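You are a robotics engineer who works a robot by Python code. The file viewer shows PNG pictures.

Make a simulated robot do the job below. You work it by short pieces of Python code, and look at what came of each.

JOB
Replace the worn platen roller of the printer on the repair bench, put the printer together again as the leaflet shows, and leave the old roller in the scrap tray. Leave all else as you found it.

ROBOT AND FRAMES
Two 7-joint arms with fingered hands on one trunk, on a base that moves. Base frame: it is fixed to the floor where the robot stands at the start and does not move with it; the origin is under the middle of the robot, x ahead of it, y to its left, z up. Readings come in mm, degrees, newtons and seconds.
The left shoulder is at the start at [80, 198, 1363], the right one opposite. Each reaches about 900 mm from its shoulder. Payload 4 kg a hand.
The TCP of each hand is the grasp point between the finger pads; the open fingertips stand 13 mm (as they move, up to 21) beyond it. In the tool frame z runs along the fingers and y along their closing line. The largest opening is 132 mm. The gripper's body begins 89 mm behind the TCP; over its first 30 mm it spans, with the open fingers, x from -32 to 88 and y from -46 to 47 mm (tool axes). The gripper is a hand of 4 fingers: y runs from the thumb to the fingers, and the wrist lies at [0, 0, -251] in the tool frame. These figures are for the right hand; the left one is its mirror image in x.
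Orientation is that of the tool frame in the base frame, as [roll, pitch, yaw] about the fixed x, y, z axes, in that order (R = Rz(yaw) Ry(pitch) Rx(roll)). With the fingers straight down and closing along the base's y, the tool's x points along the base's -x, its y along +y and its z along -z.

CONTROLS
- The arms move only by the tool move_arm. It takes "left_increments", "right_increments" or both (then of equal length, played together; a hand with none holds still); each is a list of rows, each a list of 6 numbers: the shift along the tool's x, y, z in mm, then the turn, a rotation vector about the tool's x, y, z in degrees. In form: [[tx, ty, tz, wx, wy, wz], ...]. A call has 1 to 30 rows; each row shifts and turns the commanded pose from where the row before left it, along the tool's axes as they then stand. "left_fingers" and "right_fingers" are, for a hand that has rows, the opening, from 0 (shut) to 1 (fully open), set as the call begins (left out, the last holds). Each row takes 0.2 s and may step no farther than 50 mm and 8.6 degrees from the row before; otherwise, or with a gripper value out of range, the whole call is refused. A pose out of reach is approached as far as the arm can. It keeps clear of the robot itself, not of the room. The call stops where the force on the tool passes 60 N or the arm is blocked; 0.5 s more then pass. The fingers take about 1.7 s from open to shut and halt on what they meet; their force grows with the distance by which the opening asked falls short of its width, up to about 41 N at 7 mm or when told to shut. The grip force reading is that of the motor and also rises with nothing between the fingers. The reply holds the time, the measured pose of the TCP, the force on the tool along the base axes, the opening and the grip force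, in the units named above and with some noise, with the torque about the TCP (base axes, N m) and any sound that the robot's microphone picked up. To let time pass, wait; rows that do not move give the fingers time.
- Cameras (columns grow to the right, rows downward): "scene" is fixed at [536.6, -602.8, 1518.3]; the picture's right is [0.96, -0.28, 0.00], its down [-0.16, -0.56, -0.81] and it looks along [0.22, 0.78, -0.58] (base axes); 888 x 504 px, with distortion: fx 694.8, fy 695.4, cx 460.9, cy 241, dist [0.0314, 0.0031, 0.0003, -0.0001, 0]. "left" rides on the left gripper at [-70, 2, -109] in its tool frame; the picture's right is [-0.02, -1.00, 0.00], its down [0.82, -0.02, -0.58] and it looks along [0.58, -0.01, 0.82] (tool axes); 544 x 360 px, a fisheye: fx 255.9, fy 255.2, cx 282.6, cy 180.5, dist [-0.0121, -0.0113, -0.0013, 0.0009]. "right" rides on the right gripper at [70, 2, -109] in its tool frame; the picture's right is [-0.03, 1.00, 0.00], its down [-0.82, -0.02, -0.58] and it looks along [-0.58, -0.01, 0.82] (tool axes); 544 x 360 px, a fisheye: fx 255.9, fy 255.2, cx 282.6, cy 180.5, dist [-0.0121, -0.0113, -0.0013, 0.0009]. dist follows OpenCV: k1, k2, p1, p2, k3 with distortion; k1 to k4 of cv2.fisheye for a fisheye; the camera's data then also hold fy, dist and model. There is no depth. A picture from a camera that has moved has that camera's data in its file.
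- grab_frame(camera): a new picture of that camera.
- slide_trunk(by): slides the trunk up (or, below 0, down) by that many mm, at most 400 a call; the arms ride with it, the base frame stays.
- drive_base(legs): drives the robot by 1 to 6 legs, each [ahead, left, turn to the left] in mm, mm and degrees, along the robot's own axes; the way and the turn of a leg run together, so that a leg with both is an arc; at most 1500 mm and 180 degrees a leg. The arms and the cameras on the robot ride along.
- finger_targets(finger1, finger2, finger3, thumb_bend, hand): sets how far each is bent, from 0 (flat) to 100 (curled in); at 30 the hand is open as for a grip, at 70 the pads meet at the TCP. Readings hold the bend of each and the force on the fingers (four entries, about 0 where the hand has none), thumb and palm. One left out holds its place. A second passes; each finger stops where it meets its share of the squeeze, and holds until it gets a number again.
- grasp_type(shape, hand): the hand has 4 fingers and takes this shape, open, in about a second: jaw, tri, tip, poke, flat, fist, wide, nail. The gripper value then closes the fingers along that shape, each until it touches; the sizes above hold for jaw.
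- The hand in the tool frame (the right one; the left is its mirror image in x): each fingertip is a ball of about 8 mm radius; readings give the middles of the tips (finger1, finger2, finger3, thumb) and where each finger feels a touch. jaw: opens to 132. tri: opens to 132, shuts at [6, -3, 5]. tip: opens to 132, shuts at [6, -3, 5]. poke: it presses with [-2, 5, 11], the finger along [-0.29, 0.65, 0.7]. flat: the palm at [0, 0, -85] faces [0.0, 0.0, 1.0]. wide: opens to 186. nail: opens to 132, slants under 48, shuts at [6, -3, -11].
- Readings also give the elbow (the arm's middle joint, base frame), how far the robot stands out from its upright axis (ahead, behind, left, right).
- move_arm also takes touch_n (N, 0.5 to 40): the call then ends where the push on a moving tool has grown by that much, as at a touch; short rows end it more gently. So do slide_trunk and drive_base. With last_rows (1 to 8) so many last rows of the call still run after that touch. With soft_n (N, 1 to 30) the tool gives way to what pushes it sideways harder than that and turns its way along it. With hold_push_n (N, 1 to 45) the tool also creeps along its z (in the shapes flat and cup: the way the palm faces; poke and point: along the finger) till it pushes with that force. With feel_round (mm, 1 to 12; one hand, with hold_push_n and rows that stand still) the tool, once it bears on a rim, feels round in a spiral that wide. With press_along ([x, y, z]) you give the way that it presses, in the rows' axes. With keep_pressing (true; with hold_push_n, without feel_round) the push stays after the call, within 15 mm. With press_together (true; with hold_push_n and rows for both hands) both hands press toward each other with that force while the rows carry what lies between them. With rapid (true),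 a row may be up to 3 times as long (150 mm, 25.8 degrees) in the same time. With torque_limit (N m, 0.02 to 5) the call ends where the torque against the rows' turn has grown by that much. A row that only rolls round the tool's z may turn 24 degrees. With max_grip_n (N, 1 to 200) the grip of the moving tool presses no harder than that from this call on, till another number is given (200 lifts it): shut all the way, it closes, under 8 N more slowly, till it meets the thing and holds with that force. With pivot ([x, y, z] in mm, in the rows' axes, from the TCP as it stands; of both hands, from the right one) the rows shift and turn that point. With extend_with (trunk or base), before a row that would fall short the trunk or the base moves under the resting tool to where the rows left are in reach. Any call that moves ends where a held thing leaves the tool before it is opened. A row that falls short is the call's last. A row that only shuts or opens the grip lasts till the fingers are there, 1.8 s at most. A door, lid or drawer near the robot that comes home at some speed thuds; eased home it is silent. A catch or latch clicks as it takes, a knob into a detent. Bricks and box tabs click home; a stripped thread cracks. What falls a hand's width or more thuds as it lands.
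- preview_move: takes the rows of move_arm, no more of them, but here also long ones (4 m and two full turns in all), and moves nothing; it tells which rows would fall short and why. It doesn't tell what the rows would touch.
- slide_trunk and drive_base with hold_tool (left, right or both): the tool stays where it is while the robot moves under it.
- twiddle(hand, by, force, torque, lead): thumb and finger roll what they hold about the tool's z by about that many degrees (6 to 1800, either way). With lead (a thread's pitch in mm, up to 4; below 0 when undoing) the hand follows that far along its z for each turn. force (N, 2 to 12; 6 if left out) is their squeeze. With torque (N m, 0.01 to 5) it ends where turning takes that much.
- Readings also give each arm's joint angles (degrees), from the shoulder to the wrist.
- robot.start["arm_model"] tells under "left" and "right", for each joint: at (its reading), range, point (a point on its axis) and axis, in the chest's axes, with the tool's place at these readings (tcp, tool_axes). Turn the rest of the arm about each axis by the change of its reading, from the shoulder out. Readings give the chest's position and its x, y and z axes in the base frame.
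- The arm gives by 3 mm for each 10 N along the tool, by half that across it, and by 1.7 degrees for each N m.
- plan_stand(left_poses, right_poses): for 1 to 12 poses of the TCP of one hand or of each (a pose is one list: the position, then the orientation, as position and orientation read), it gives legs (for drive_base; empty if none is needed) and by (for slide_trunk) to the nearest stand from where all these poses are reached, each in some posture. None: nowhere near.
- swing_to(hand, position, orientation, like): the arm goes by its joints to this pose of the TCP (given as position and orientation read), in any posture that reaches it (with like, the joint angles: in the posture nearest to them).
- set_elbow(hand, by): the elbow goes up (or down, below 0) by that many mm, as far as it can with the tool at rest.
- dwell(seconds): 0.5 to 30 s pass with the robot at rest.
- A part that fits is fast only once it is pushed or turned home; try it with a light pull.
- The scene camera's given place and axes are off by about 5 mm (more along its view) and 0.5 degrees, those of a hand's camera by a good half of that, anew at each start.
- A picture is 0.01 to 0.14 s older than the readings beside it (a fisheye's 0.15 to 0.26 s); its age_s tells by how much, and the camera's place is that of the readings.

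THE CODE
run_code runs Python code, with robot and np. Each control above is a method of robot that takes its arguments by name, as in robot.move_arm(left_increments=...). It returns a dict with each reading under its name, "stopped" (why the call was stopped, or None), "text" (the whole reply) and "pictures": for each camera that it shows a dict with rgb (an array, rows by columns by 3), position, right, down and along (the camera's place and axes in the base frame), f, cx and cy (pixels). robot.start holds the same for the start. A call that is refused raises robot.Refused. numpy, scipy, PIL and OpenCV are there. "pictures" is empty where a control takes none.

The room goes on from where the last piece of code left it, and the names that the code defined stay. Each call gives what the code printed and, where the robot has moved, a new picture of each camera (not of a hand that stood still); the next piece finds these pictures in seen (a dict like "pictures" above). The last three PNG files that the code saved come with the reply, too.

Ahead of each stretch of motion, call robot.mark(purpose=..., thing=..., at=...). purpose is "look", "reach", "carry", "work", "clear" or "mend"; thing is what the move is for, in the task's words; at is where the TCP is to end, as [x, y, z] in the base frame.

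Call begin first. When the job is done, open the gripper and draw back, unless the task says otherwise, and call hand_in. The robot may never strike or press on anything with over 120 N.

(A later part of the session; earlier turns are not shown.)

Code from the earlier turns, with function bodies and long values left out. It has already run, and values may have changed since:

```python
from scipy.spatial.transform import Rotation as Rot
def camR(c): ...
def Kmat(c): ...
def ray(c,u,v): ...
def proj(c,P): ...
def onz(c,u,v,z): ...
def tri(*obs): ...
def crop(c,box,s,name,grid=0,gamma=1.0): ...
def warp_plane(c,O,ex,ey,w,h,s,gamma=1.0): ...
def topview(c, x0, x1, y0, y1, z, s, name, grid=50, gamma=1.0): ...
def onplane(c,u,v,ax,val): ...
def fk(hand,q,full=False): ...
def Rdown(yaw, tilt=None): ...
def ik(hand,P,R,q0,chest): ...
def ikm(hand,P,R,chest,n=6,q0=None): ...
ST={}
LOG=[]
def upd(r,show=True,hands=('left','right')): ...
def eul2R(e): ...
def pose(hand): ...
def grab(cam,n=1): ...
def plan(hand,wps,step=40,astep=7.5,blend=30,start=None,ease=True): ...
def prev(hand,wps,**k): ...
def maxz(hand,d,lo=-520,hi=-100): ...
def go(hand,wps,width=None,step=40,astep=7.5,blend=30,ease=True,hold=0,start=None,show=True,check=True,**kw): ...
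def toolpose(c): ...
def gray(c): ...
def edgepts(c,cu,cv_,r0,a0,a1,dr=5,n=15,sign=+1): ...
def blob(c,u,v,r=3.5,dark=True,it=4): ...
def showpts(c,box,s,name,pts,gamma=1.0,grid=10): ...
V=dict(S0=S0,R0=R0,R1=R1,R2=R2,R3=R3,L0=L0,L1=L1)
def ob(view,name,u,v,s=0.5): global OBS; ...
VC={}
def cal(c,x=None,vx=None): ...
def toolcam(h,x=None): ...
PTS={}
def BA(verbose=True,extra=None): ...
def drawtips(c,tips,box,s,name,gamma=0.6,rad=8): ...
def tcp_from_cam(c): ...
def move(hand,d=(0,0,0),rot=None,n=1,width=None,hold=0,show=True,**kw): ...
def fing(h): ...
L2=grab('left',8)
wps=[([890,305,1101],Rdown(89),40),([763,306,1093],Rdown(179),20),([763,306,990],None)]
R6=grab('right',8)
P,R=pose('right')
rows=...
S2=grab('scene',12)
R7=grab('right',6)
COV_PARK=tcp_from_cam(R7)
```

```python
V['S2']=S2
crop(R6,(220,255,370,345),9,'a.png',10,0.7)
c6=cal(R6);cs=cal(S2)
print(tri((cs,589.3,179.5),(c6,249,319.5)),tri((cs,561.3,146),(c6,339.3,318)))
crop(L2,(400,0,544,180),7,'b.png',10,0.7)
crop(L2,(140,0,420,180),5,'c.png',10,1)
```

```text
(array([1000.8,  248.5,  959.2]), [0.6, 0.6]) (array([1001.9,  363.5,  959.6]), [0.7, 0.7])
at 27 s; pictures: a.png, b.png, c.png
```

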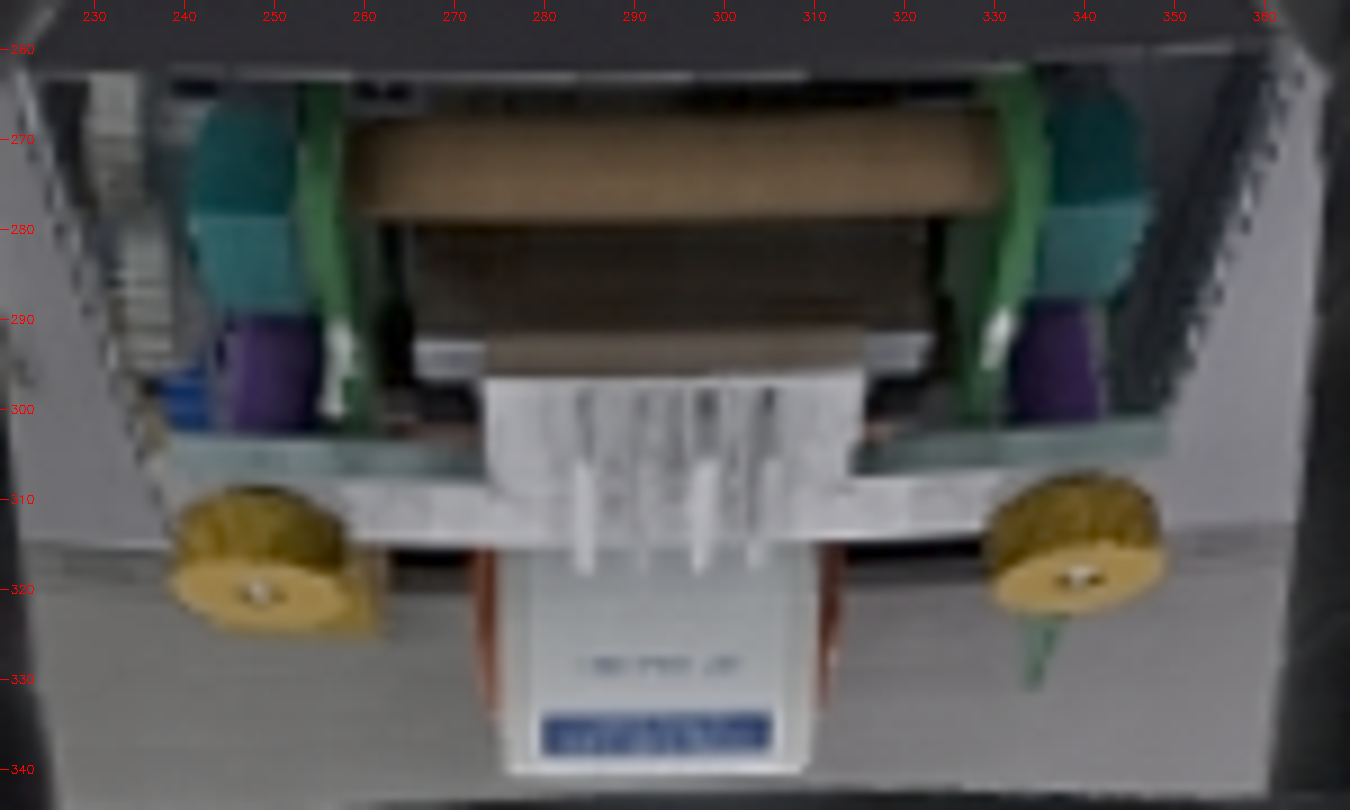

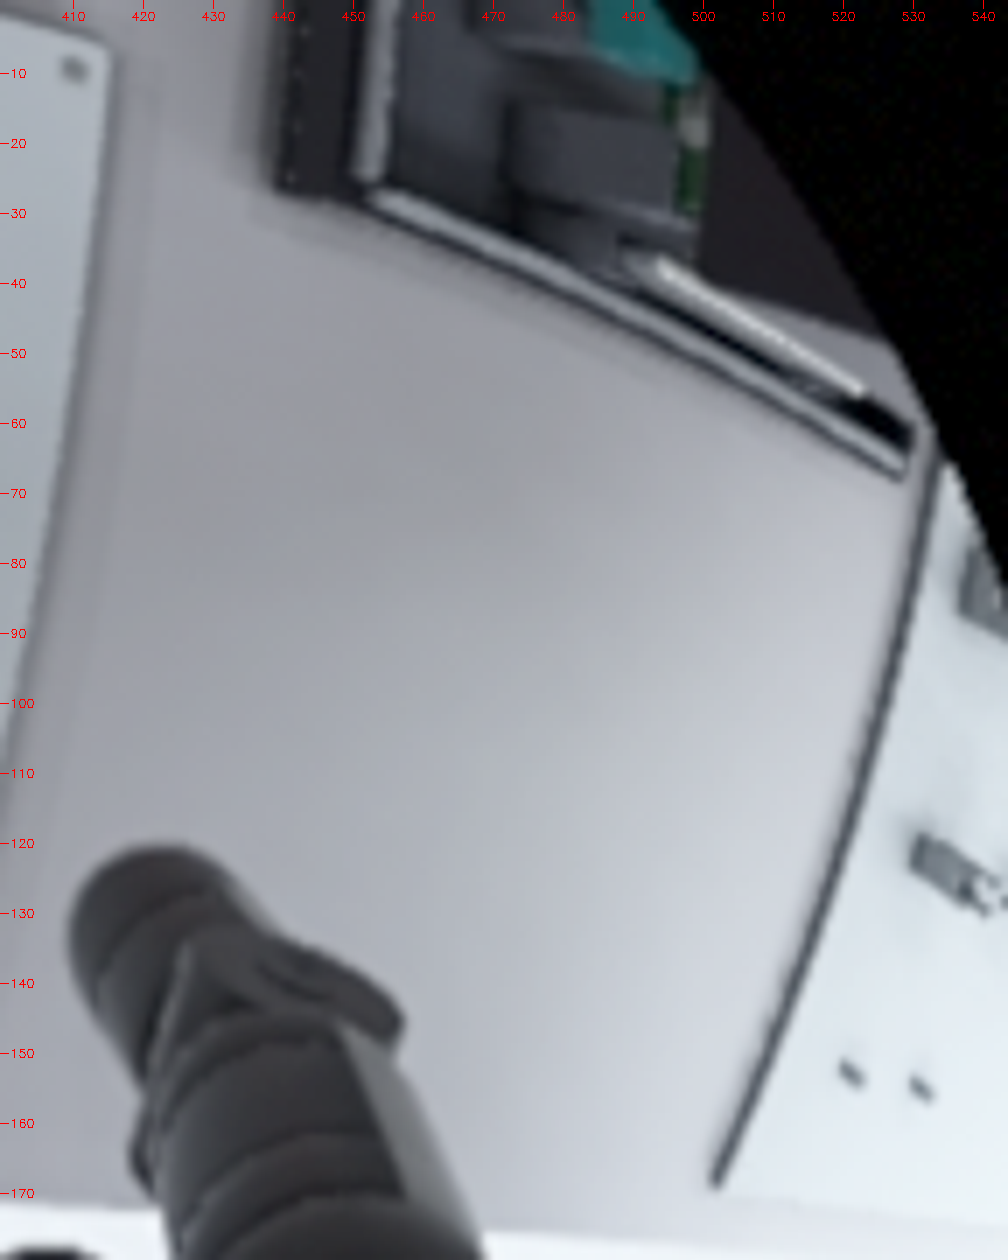

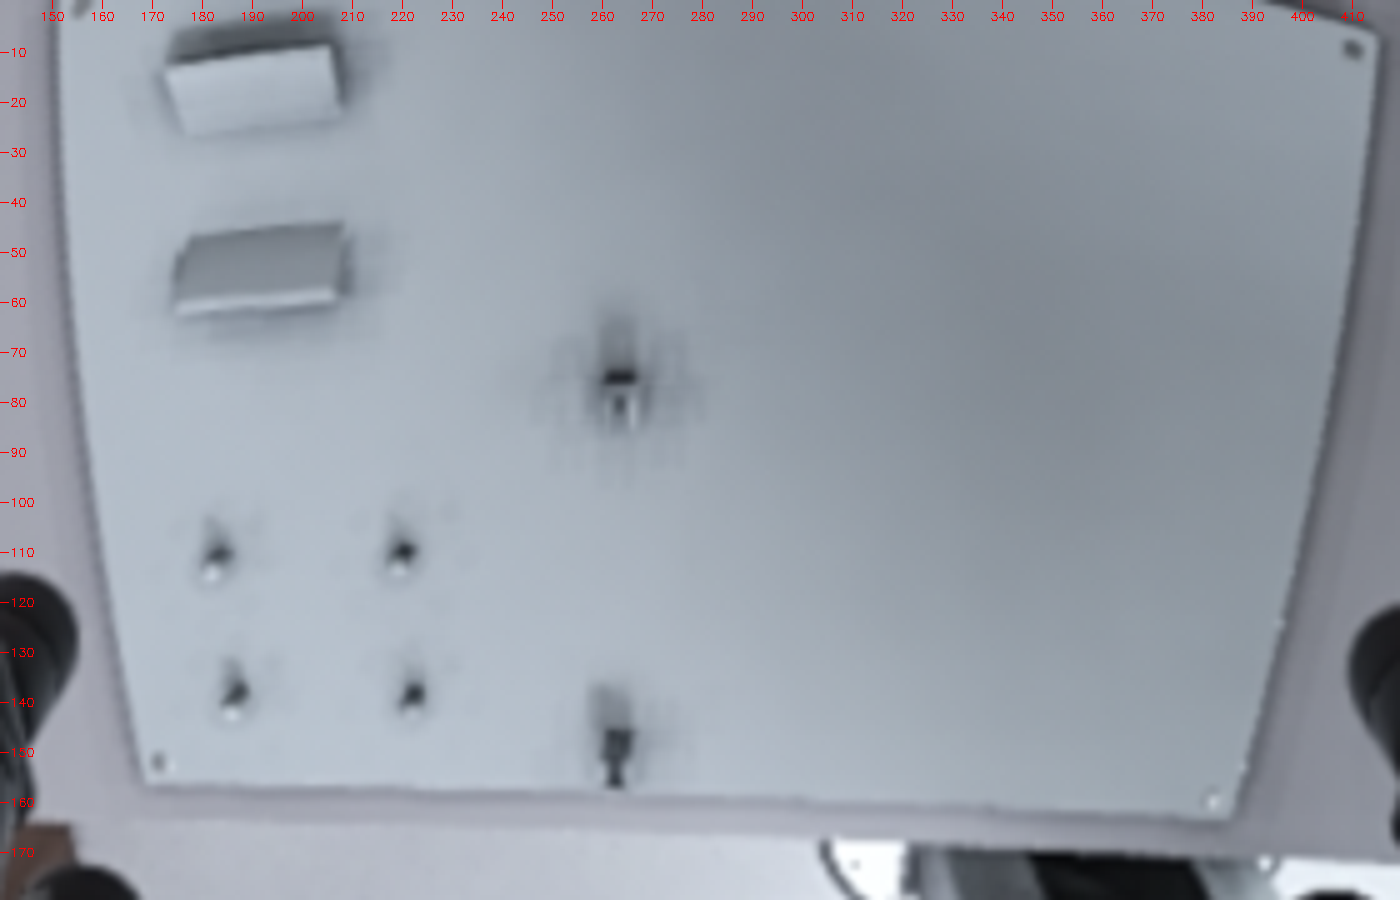

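```python
robot.mark(purpose='reach',thing='right thumb nut',at=[1001,248,962])
r=go('right',[([764,307,1020],None,30),([925,280,1030],None)])
r=upd(robot.grasp_type(shape='tip',hand='right'),True,('right',));fing('right')
R9=grab('right',12);V['R9']=R9
crop(R9,(170,100,430,350),5.5,'a.png',10,0.7)
```

```text
t 29.7 stopped: None
right [924.6, 280.2, 1028.7] [-179.9, 0.0, 178.9] F [0.2, -1.0, -0.4] M [0.02, -0.03, -0.01] w 48.5 g 0.0
  > right joints allow a turn about the tool's z of: [130.0, -240.0]
t 30.6 stopped: None
right [924.5, 280.2, 1028.9] [-179.9, 0.0, 178.9] F [-0.4, 0.2, 1.1] M [0.0, -0.01, 0.02] w 126.2 g 0.1
{'width': 126.2, 'grip_force': 0.1, 'bend': [30.0, 31.0, 31.0, 32.0], 'finger forces': [0.1, 0.0, 0.1, 0.1, 0.0, 0.0], 'fingertips': [[18.0, 72.8, 6.1], [-18.6, 72.8, 4.8], [-17.6, -72.7, 6.0], [19.5, -73.9, 6.7]], 'touch': [[18.4, 9.4, 4.5], [-18.0, 8.8, 3.3], [-18.2, -6.7, 4.5], [18.5, -6.9, 3.9]], 'mean force': [-0.17, -0.12, 0.09]}
at 31 s; pictures: scene, right, a.png
```

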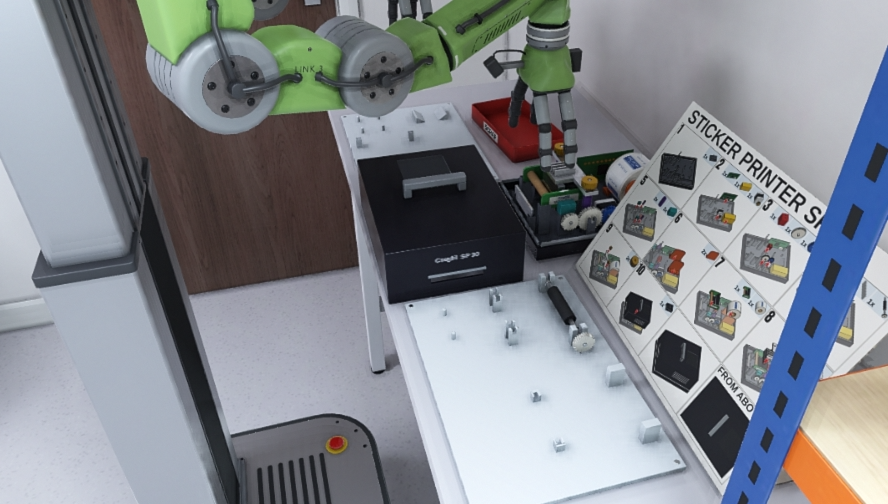

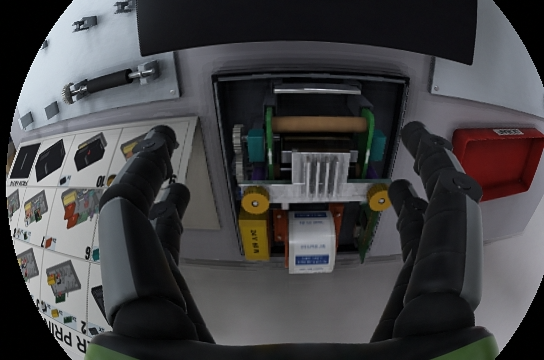

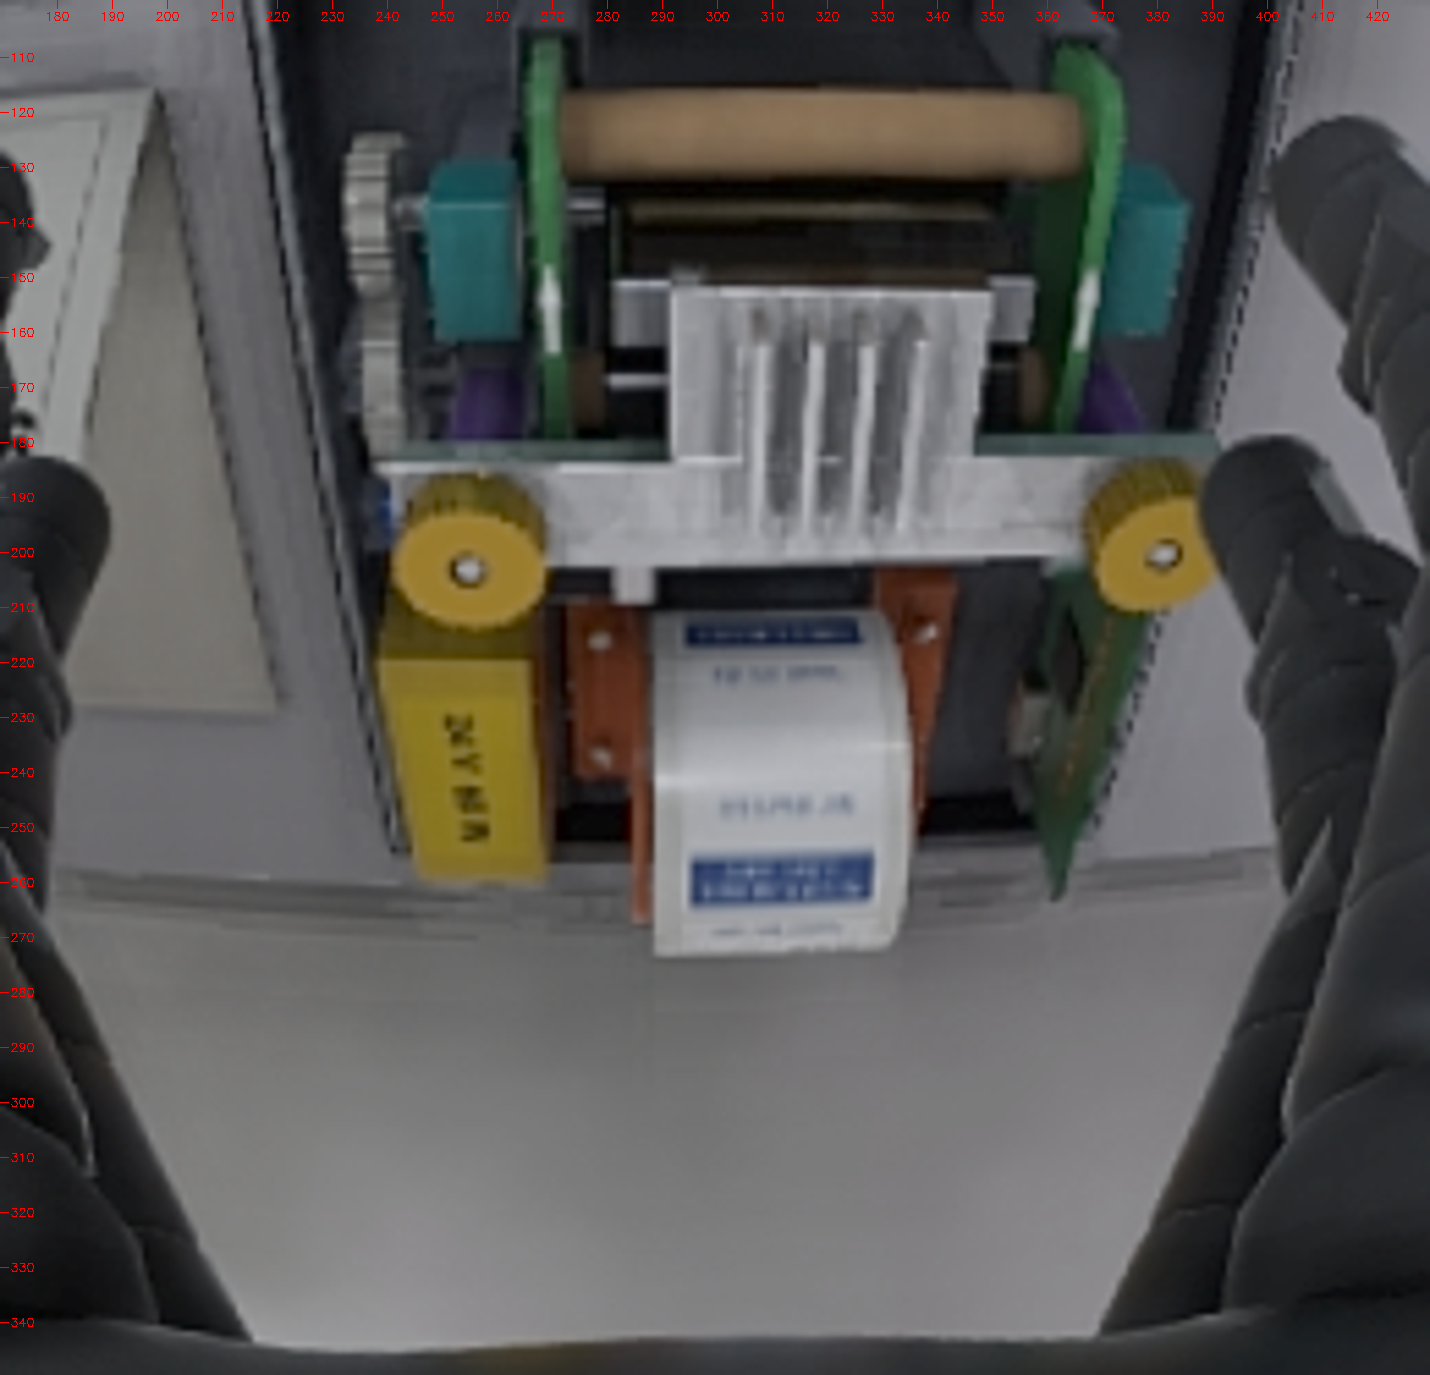

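```python
def upd(r,show=True,hands=('left','right')):
    for k in [k for k in ST if k.endswith(('_touch','_mean force'))]: del ST[k]
    for k,v in r.items():
        if k not in('pictures','text'): ST[k]=v
    LOG.append({k:v for k,v in r.items() if k!='pictures'})
    if show:
        print('t',r.get('clock'),'stopped:',r.get('stopped'))
        for h in hands:
            if h+'_position' in r:
                print(h,r[h+'_position'],r[h+'_orientation'],'F',r[h+'_wrist_force'],'M',r[h+'_moment'],'w',r[h+'_width'],'g',r[h+'_grip_force'],r.get(h+'_mean force',''))
        known=('clock','left_','right_','trunk travel','robot x','stands out','chest ','left joints allow','right joints allow')
        for l in r['text'].split('\n'):
            if l.strip() and not l.startswith(known) and l!=r.get('stopped'): print('  >',l)
    return r
R9=grab('right',24);V['R9']=R9
crop(R9,(200,60,420,220),7,'a.png',10,0.6)
crop(R9,(0,0,200,140),7,'b.png',10,0.8)
crop(R9,(400,30,544,220),6,'c.png',10,0.8)
```

```text
at 31 s; pictures: a.png, b.png, c.png
```

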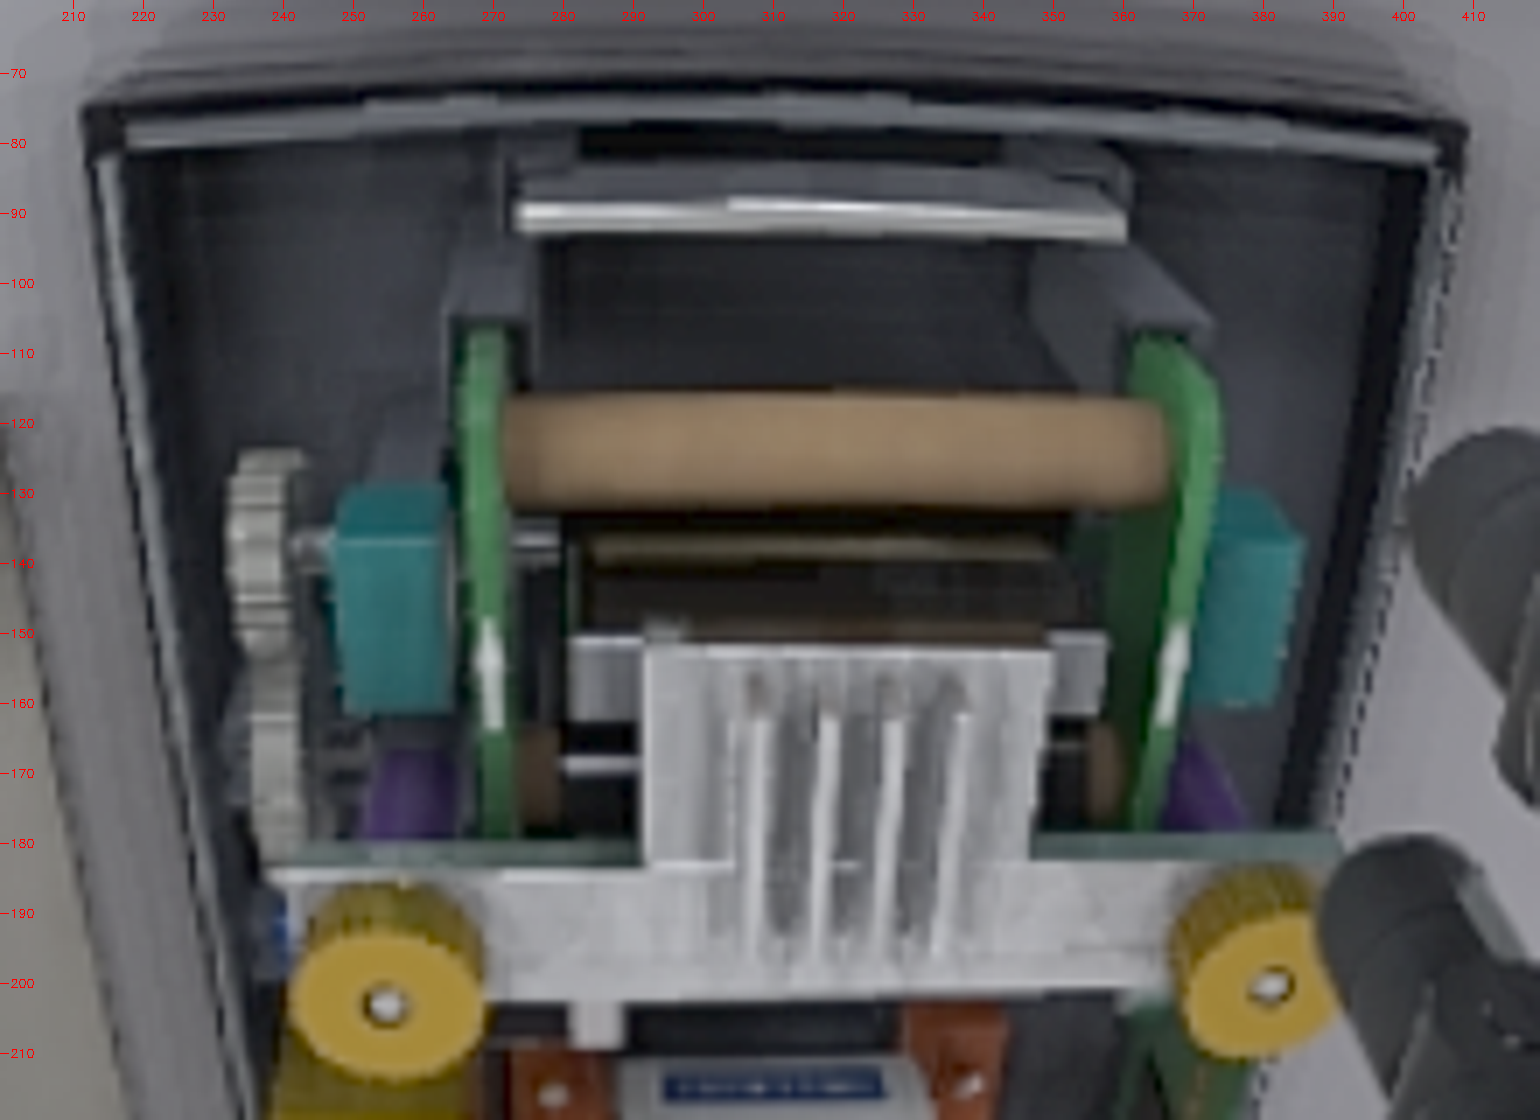

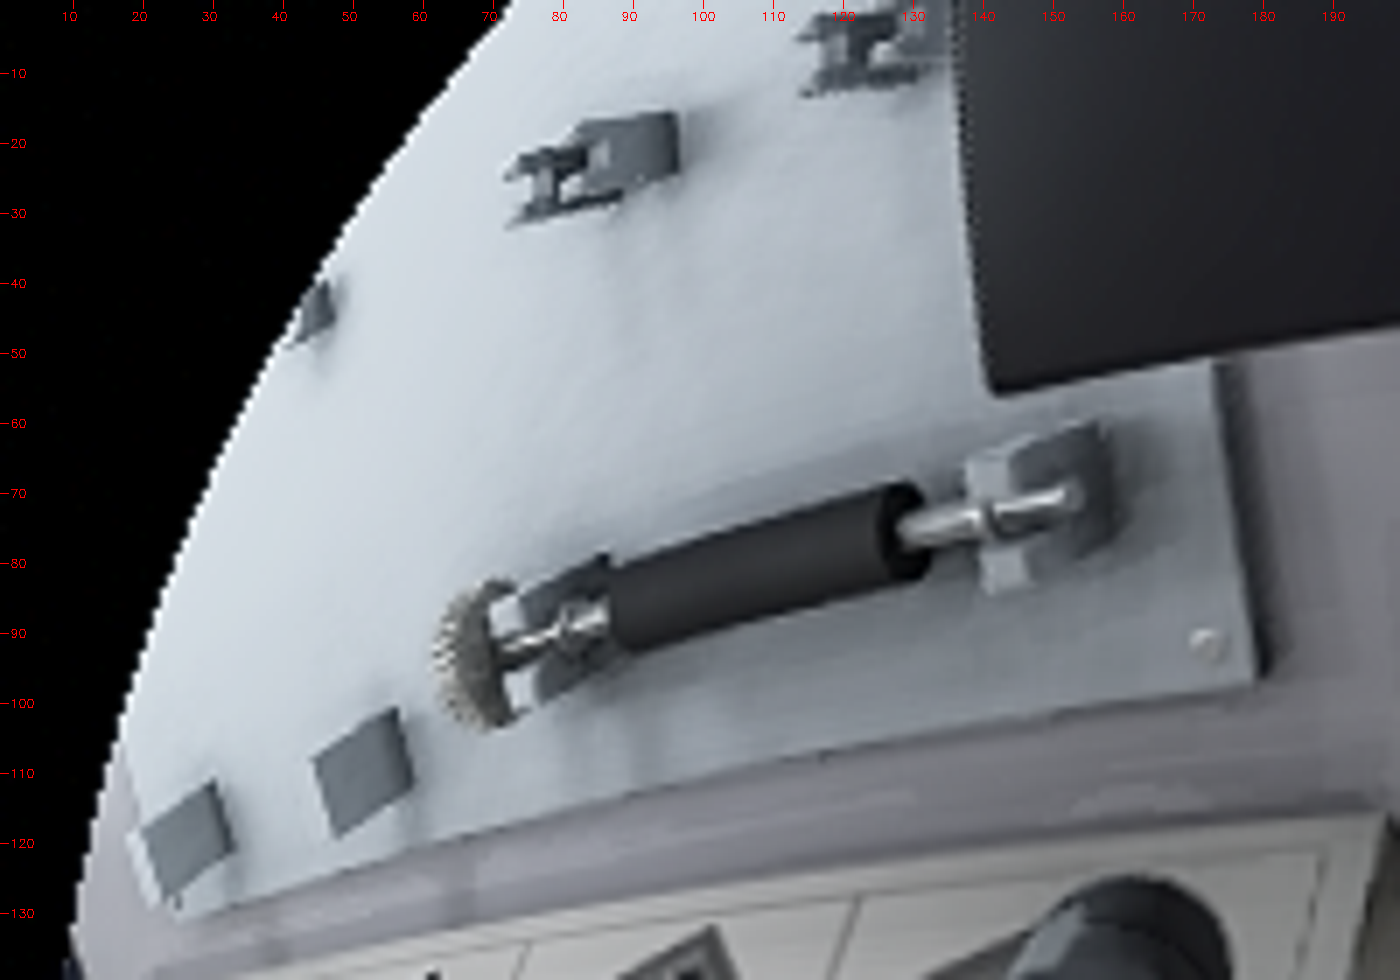

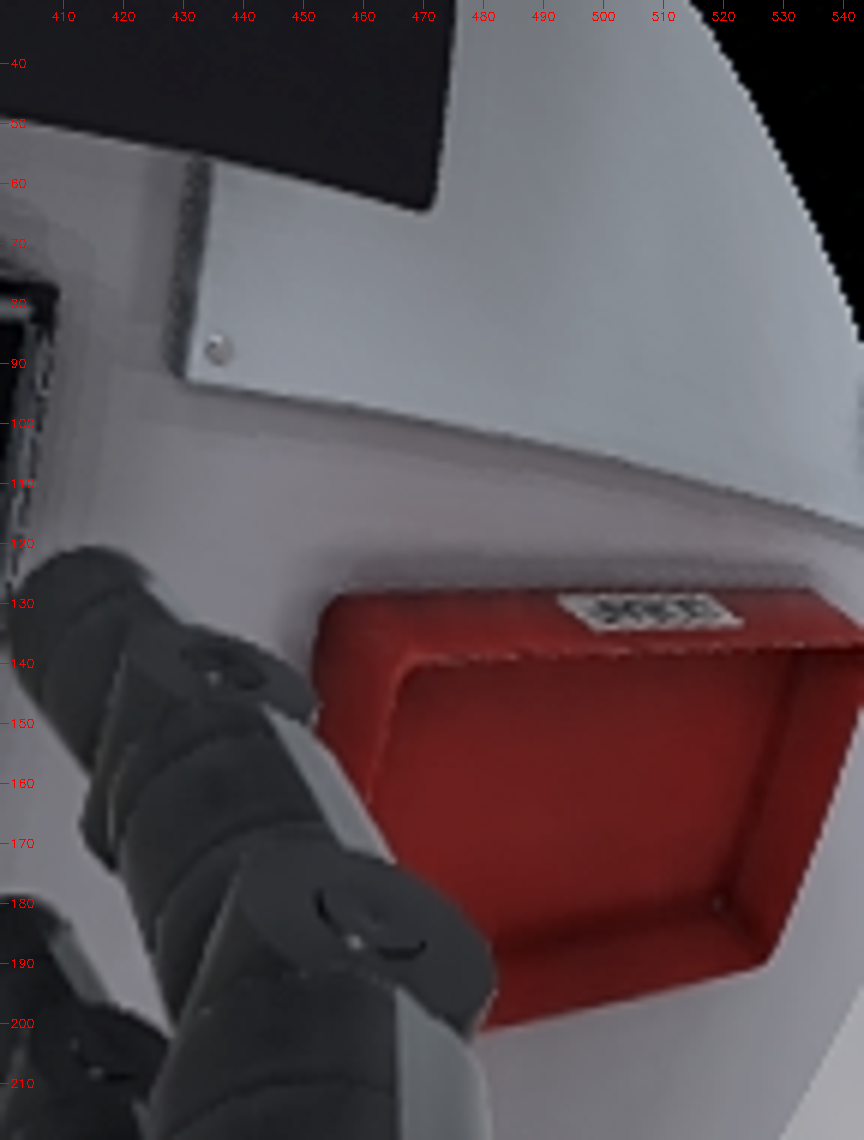

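```python
ob('R9','p1b',171.8,91.6);ob('R9','p2b',435.8,87.6);ob('R9','p1c',24.7,128.7,0.8)
ob('L2','p2b',*blob(L2,410,9.3));ob('L2','p2a',382.3,159.7);ob('L2','p2c',*blob(L2,171,152));ob('L2','p2d',155.5,1,1)
ob('R9','nutR',254.8,203.2,.3);ob('R9','nutL',381,200.2,.3)
ob('S2','nutR',589.3,179.7,.4);ob('S2','nutL',561.3,146.3,.4)
ob('R6','nutR',248.5,320.4,.4);ob('R6','nutL',339.5,318.4,.4)
ob('R9','barFR',237.8,183.8,.7);ob('S2','barFR',584.6,192.8,.7);ob('R6','barFR',237,307.5,1.5)
ob('R9','capR_FR',247.3,136.7,.7);ob('S2','capR_FR',559.5,204.5,.7);ob('R6','capR_FR',240.5,278.3,.7)
ob('R9','capR_BR',248.7,161.3,.7);ob('S2','capR_BR',575.7,202.3,.8);ob('R6','capR_BR',243,289,1)
ob('R9','capL_FL',385.7,136.7,.7);ob('R6','capL_FL',347.3,277,.7)
ob('R9','armFR',291.6,152.3,.7);ob('S2','armFR',554.7,180,.8);ob('R6','armFR',273.3,296.5,.7)
ob('R9','armFL',349.8,152.7,.7);ob('S2','armFL',544,165.7,.8);ob('R6','armFL',315.6,295.8,.7)
BA(False)
c9=cal(R9,None,VC['R9']);zn=PTS['nutR'][2]
print('dia',onz(c9,241,203,zn),onz(c9,269,203,zn))
o=PTS['nutR']
print('nut bottom front',onplane(c9,256,185.3,0,o[0]-12),'top front',onplane(c9,255.5,192.3,0,o[0]-12))
n=PTS['nutR']
Rg=Rdown(89);tg=np.array([n[0],n[1],1000])-Rg@np.array([6,-3,0])
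robot.mark(purpose='reach',thing='right thumb nut',at=[tg[0],tg[1],962])
r=go('right',[(tg,Rg)],width=42,hold=2);fing('right')
R10=grab('right',16);V['R10']=R10
crop(R10,(130,20,460,300),4.5,'a.png',10,0.7)
```

```text
scene [3.94, -8.09, -7.12, -0.29, 0.2, 0.44]
left [1.45, 1.65, 4.13, 0.2, 0.02, -0.09]
right [-3.06, -1.78, 4.15, 0.38, -0.01, -0.33]
{'armFL': [959.7, 332.1, 945.7], 'armFR': [958.0, 282.6, 946.0], 'barFR': [988.1, 233.0, 946.5], 'capL_FL': [954.1, 372.0, 925.3], 'capR_BR': [978.1, 241.6, 924.3], 'capR_FR': [951.7, 243.1, 924.5], 'h1': [1032.3, 256.5, 998.1], 'h2': [1048.5, 256.0, 998.1], 'h3': [1034.7, 355.0, 999.1], 'h4': [1050.3, 354.6, 999.2], 'nutL': [1003.2, 364.8, 958.9], 'nutR': [1001.3, 248.4, 959.1], 'p1a': [683.6, 150.6, 857.4], 'p1b': [917.1, 146.8, 857.5], 'p1c': [914.0, -197.2, 857.5], 'p2a': [682.2, 467.4, 857.4], 'p2b': [916.7, 463.7, 857.4], 'p2c': [687.1, 803.4, 857.3], 'p2d': [921.8, 800.0, 857.6], 'prBLt': [1182.8, 406.8, 970.6], 'prFLb': [904.0, 410.9, 853.8], 'prFLt': [905.5, 412.7, 970.2], 'prFRb': [900.9, 203.5, 853.8], 'prFRt': [900.6, 204.8, 972.6]}
dia [1000.8  235.9  959.1] [1001.5  261.2  959.1]
nut bottom front [989.3 249.8 948.3] top front [989.3 250.3 958.7]
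t 34.2 stopped: None
right [1005.0, 242.6, 999.2] [179.6, 0.0, 89.2] F [0.6, 0.4, 0.0] M [0.0, 0.0, 0.04] w 40.8 g 0.1 [-0.23, -0.06, -0.5]
{'width': 40.8, 'grip_force': 0.1, 'bend': [57.0, 57.0, 58.0, 57.0], 'finger forces': [0.0, 0.0, 0.1, 0.1, 0.0, 0.0], 'fingertips': [[18.3, 29.0, 5.8], [-18.3, 28.3, 6.9], [-18.5, -28.9, 5.1], [18.3, -28.9, 4.6]], 'mean force': [-0.23, -0.06, -0.5]}
at 34 s; pictures: scene, right, a.png
```

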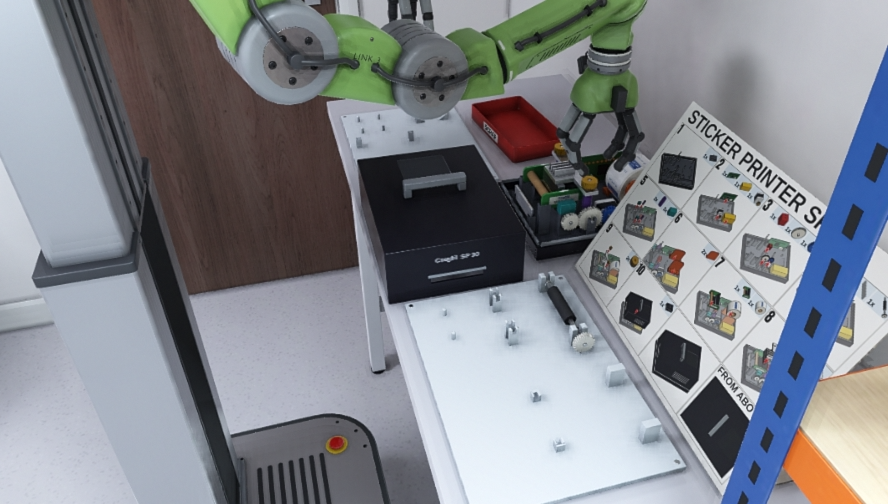

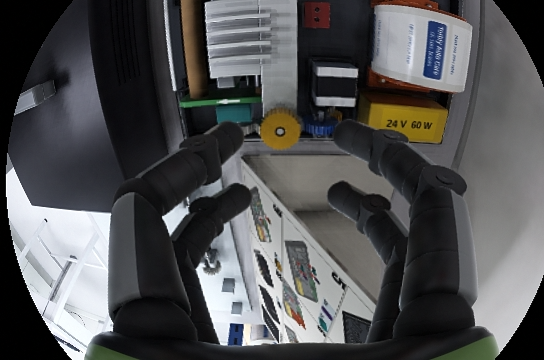

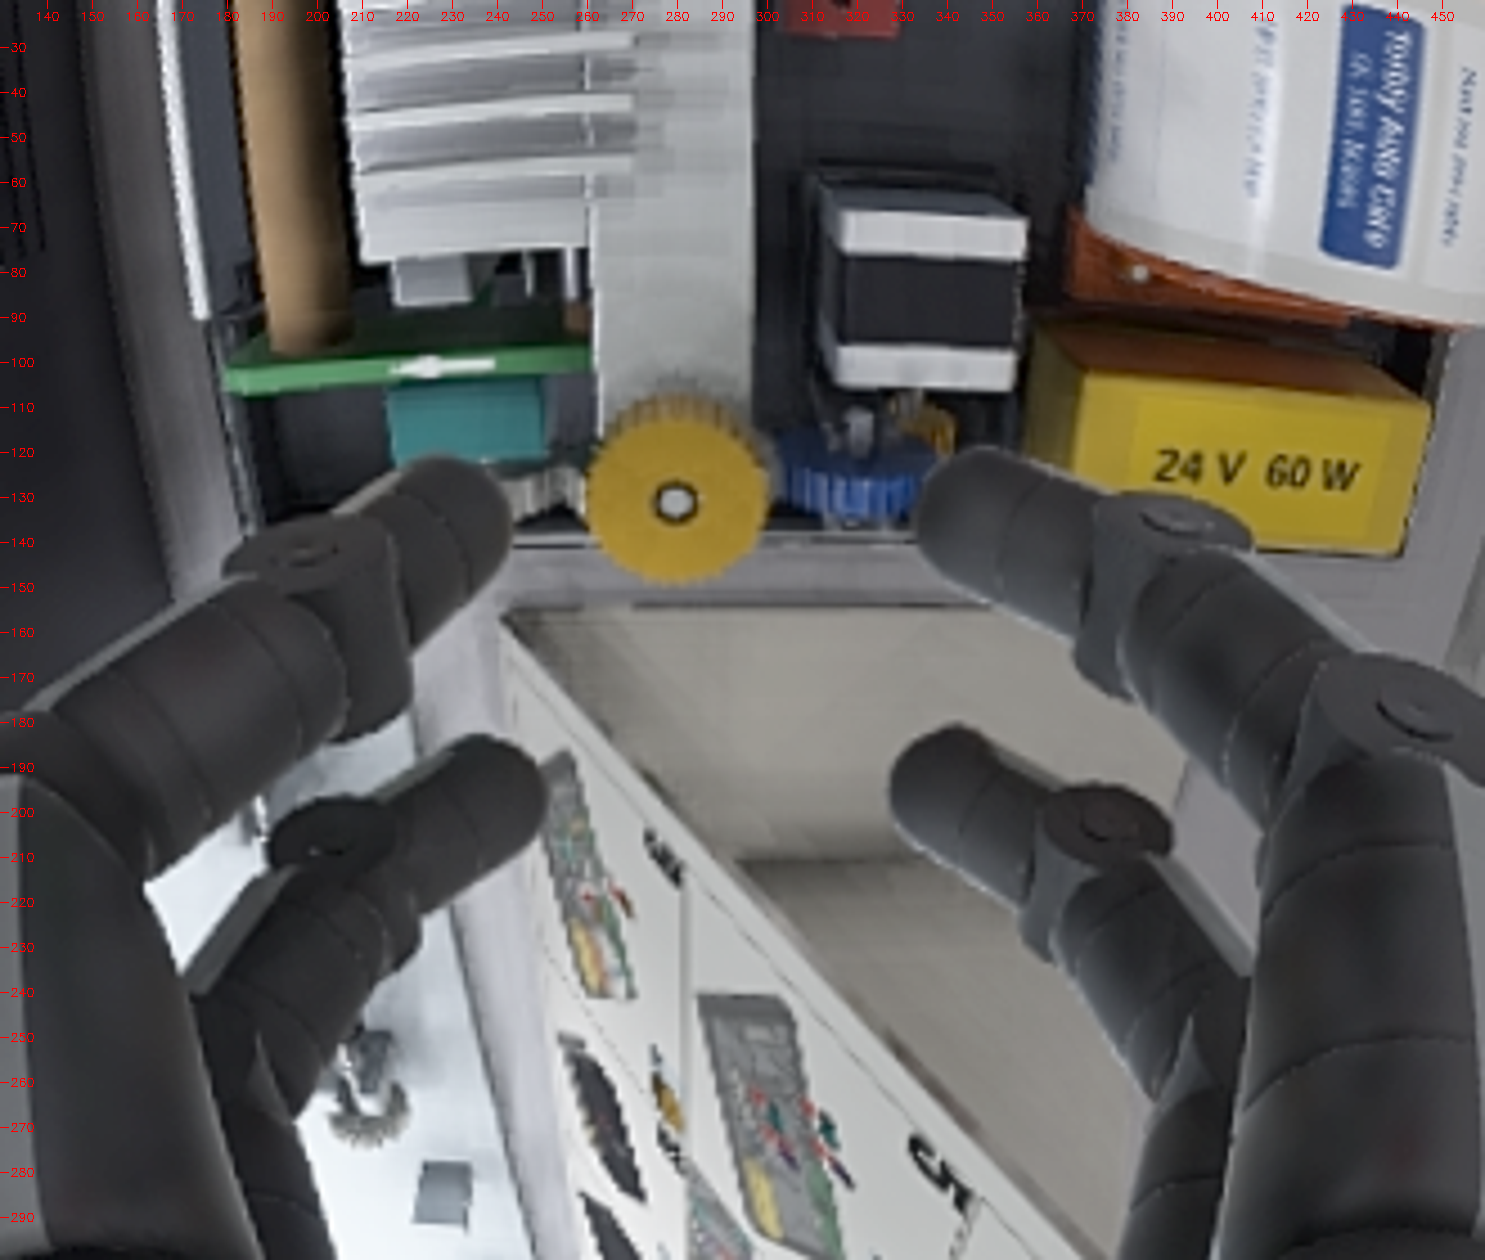

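```python
ob('R10','nutR',279.8,131.2,.3);ob('R10','armFR',209.8,77.7,.7);ob('R10','capR_BR',250.5,122,1)
BA(False);print(VC['R10'],VC['R9'])
n=PTS['nutR'];print(n)
def tcpc(hand,c=None):
    c=c or grab(hand,1);return tcp_from_cam(c)
def fused(hand,c=None):
    P,R=tcpc(hand,c);P2,R2=pose(hand)
    return (P+P2)/2,Rot.from_matrix(np.array([R,R2])).mean().as_matrix()
Rg=Rdown(89);tg=np.array([n[0],n[1],959.7])-Rg@np.array([18,0,0])
print(tg,tcpc('right',R10)[0],pose('right')[0])
robot.mark(purpose='reach',thing='right thumb nut',at=tg.tolist())
r=go('right',[(tg+[0,0,20],Rg,10),(tg,None)],step=14,hold=1,start=fused('right',R10))
R11=grab('right',12);V['R11']=R11;S3=grab('scene',8)
print(tcpc('right',R11)[0])
drawtips(R11,ST['right_fingertips'],(190,70,400,230),6,'a.png',0.7,7.8)
crop(S3,(540,120,660,230),9,'b.png',10,0.7)
```

```text
scene [3.4, -8.07, -6.08, -0.28, 0.22, 0.43]
left [1.43, 1.6, 4.13, 0.18, 0.02, -0.09]
right [-3.09, -1.76, 4.16, 0.39, 0.01, -0.33]
{'armFL': [959.3, 332.2, 945.9], 'armFR': [957.7, 282.8, 946.2], 'barFR': [987.7, 233.2, 946.7], 'capL_FL': [953.7, 372.0, 925.6], 'capR_BR': [977.8, 241.8, 924.4], 'capR_FR': [951.3, 243.3, 924.8], 'h1': [1032.2, 256.7, 998.3], 'h2': [1048.4, 256.2, 998.3], 'h3': [1034.5, 355.1, 999.3], 'h4': [1050.2, 354.7, 999.4], 'nutL': [1002.8, 364.8, 959.1], 'nutR': [1000.6, 248.6, 959.5], 'p1a': [683.6, 150.8, 857.6], 'p1b': [916.8, 147.1, 857.7], 'p1c': [913.7, -196.6, 857.7], 'p2a': [682.2, 467.4, 857.6], 'p2b': [916.4, 463.7, 857.6], 'p2c': [687.1, 803.3, 857.5], 'p2d': [921.6, 799.8, 857.8], 'prBLt': [1182.3, 406.7, 971.1], 'prFLb': [903.8, 411.0, 854.0], 'prFLt': [905.3, 412.8, 970.3], 'prFRb': [900.6, 203.7, 854.1], 'prFRt': [900.4, 205.0, 972.7]}
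[ 0.3 -0.2  0.  -0.  -0.   0. ] [-0.3 -0.1 -0.4  0.   0.1 -0. ]
[1000.6  248.6  959.5]
[1000.3  230.6  959.7] [1004.6  243.5  999.3] [1005.   242.6  999.2]
t 35.7 stopped: None
right [1000.0, 230.1, 959.4] [-179.7, 0.0, 88.6] F [-0.4, -0.3, 0.2] M [-0.01, 0.0, -0.03] w 40.8 g 0.1 
[1000.2  228.8  959.1]
at 36 s; pictures: scene, right, a.png, b.png
```

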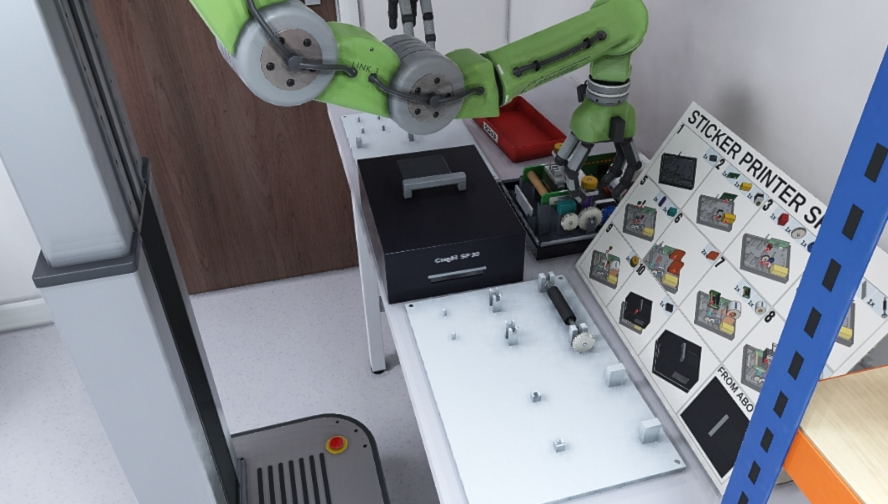

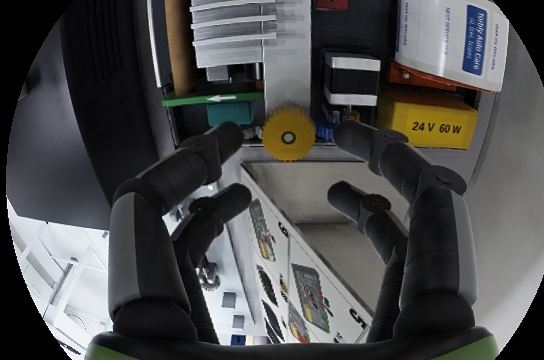

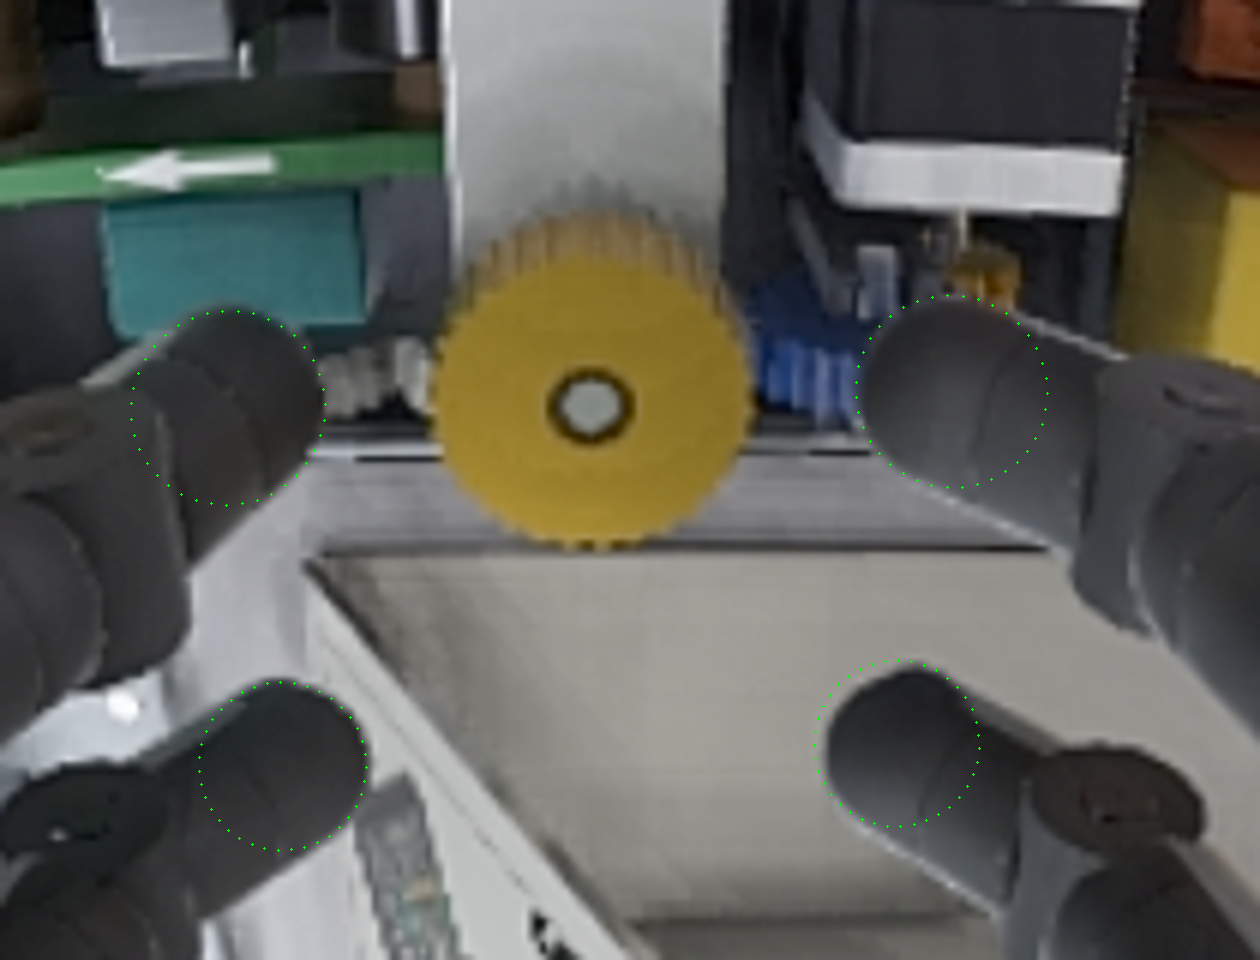

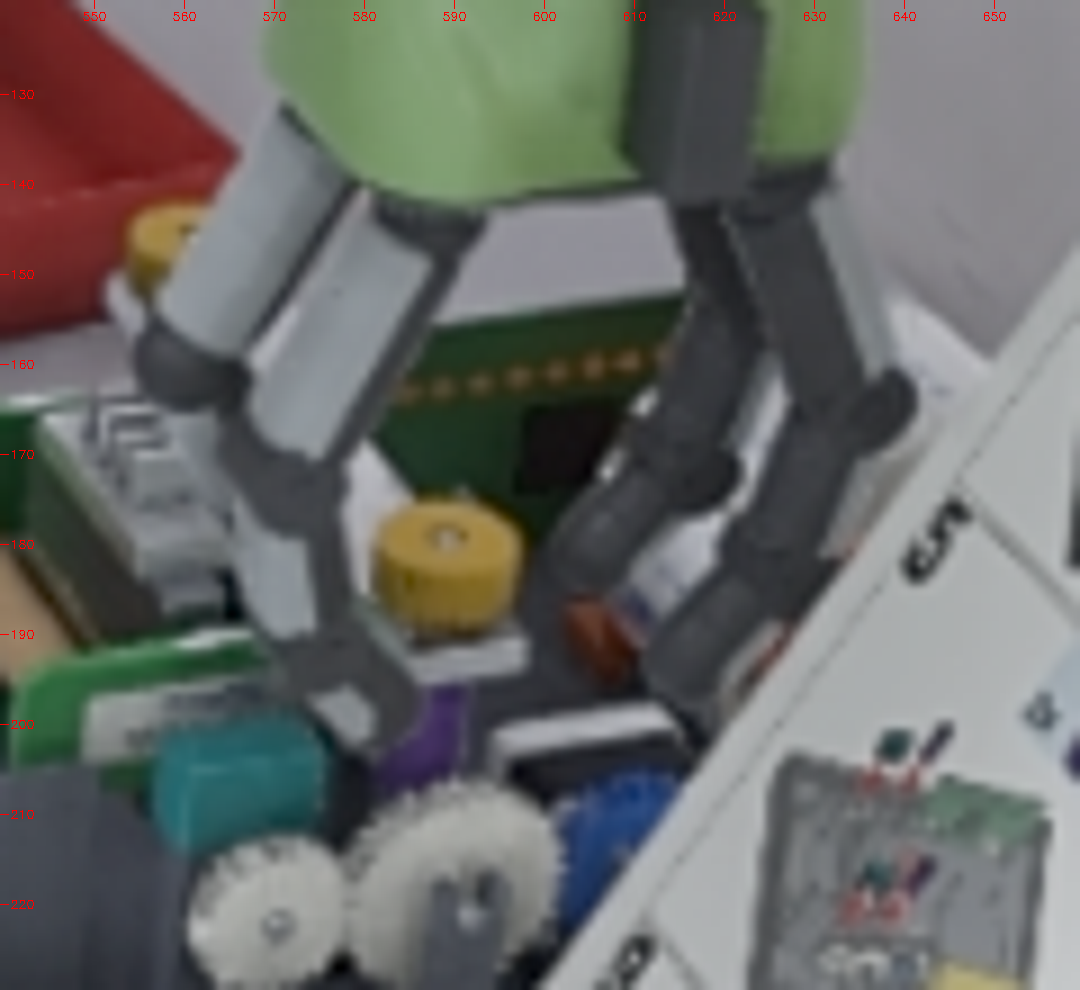

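```python
tc=toolcam('right');print('nut in tool',onplane(tc,288,137.3,2,0.0))
robot.mark(purpose='work',thing='right thumb nut',at=tg.tolist())
r=upd(robot.twiddle(hand='right',by=-90,lead=-1.0,force=8),True,('right',));fing('right')
print({k:v for k,v in r.items() if k not in ST or not k.startswith(('left','right')) and k not in('pictures','text')}.keys())
print(ST['right_joint angles'])
R12=grab('right',12);S4=grab('scene',8)
drawtips(R12,ST['right_fingertips'],(190,70,400,230),6,'a.png',0.7,7.8)
crop(S4,(540,120,660,230),9,'b.png',10,0.7)
```

```text
nut in tool [19.7 -0.1  0. ]
t 51.8 stopped: None
right [1031.2, 231.6, 963.0] [179.6, 0.3, 177.2] F [5.9, -1.2, -0.1] M [-0.01, -0.03, -0.11] w 21.4 g 0.1 [8.12, 0.91, -1.66]
  > fingers rolled: -90.0
  > strokes: 3
{'width': 21.4, 'grip_force': 0.1, 'bend': [63.0, 64.0, 64.0, 63.0], 'finger forces': [5.5, 0.1, 0.1, 0.0, 0.0, 0.1], 'fingertips': [[17.4, 19.8, 4.4], [-17.7, 17.7, 5.7], [-17.7, -18.0, 4.6], [17.8, -17.7, 5.6]], 'touch': [[22.5, 18.4, 4.9], None, None, None], 'mean force': [8.12, 0.91, -1.66]}
dict_keys(['stopped', 'text', 'clock', 'trunk travel left (down, up)', 'robot x, y, heading', 'stands out', 'chest position', 'chest axes', 'fingers rolled', 'strokes', 'pictures'])
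[-13.1, 29.8, 28.0, 39.3, 140.0, 119.0, 65.6]
at 52 s; pictures: scene, right, a.png, b.png
```

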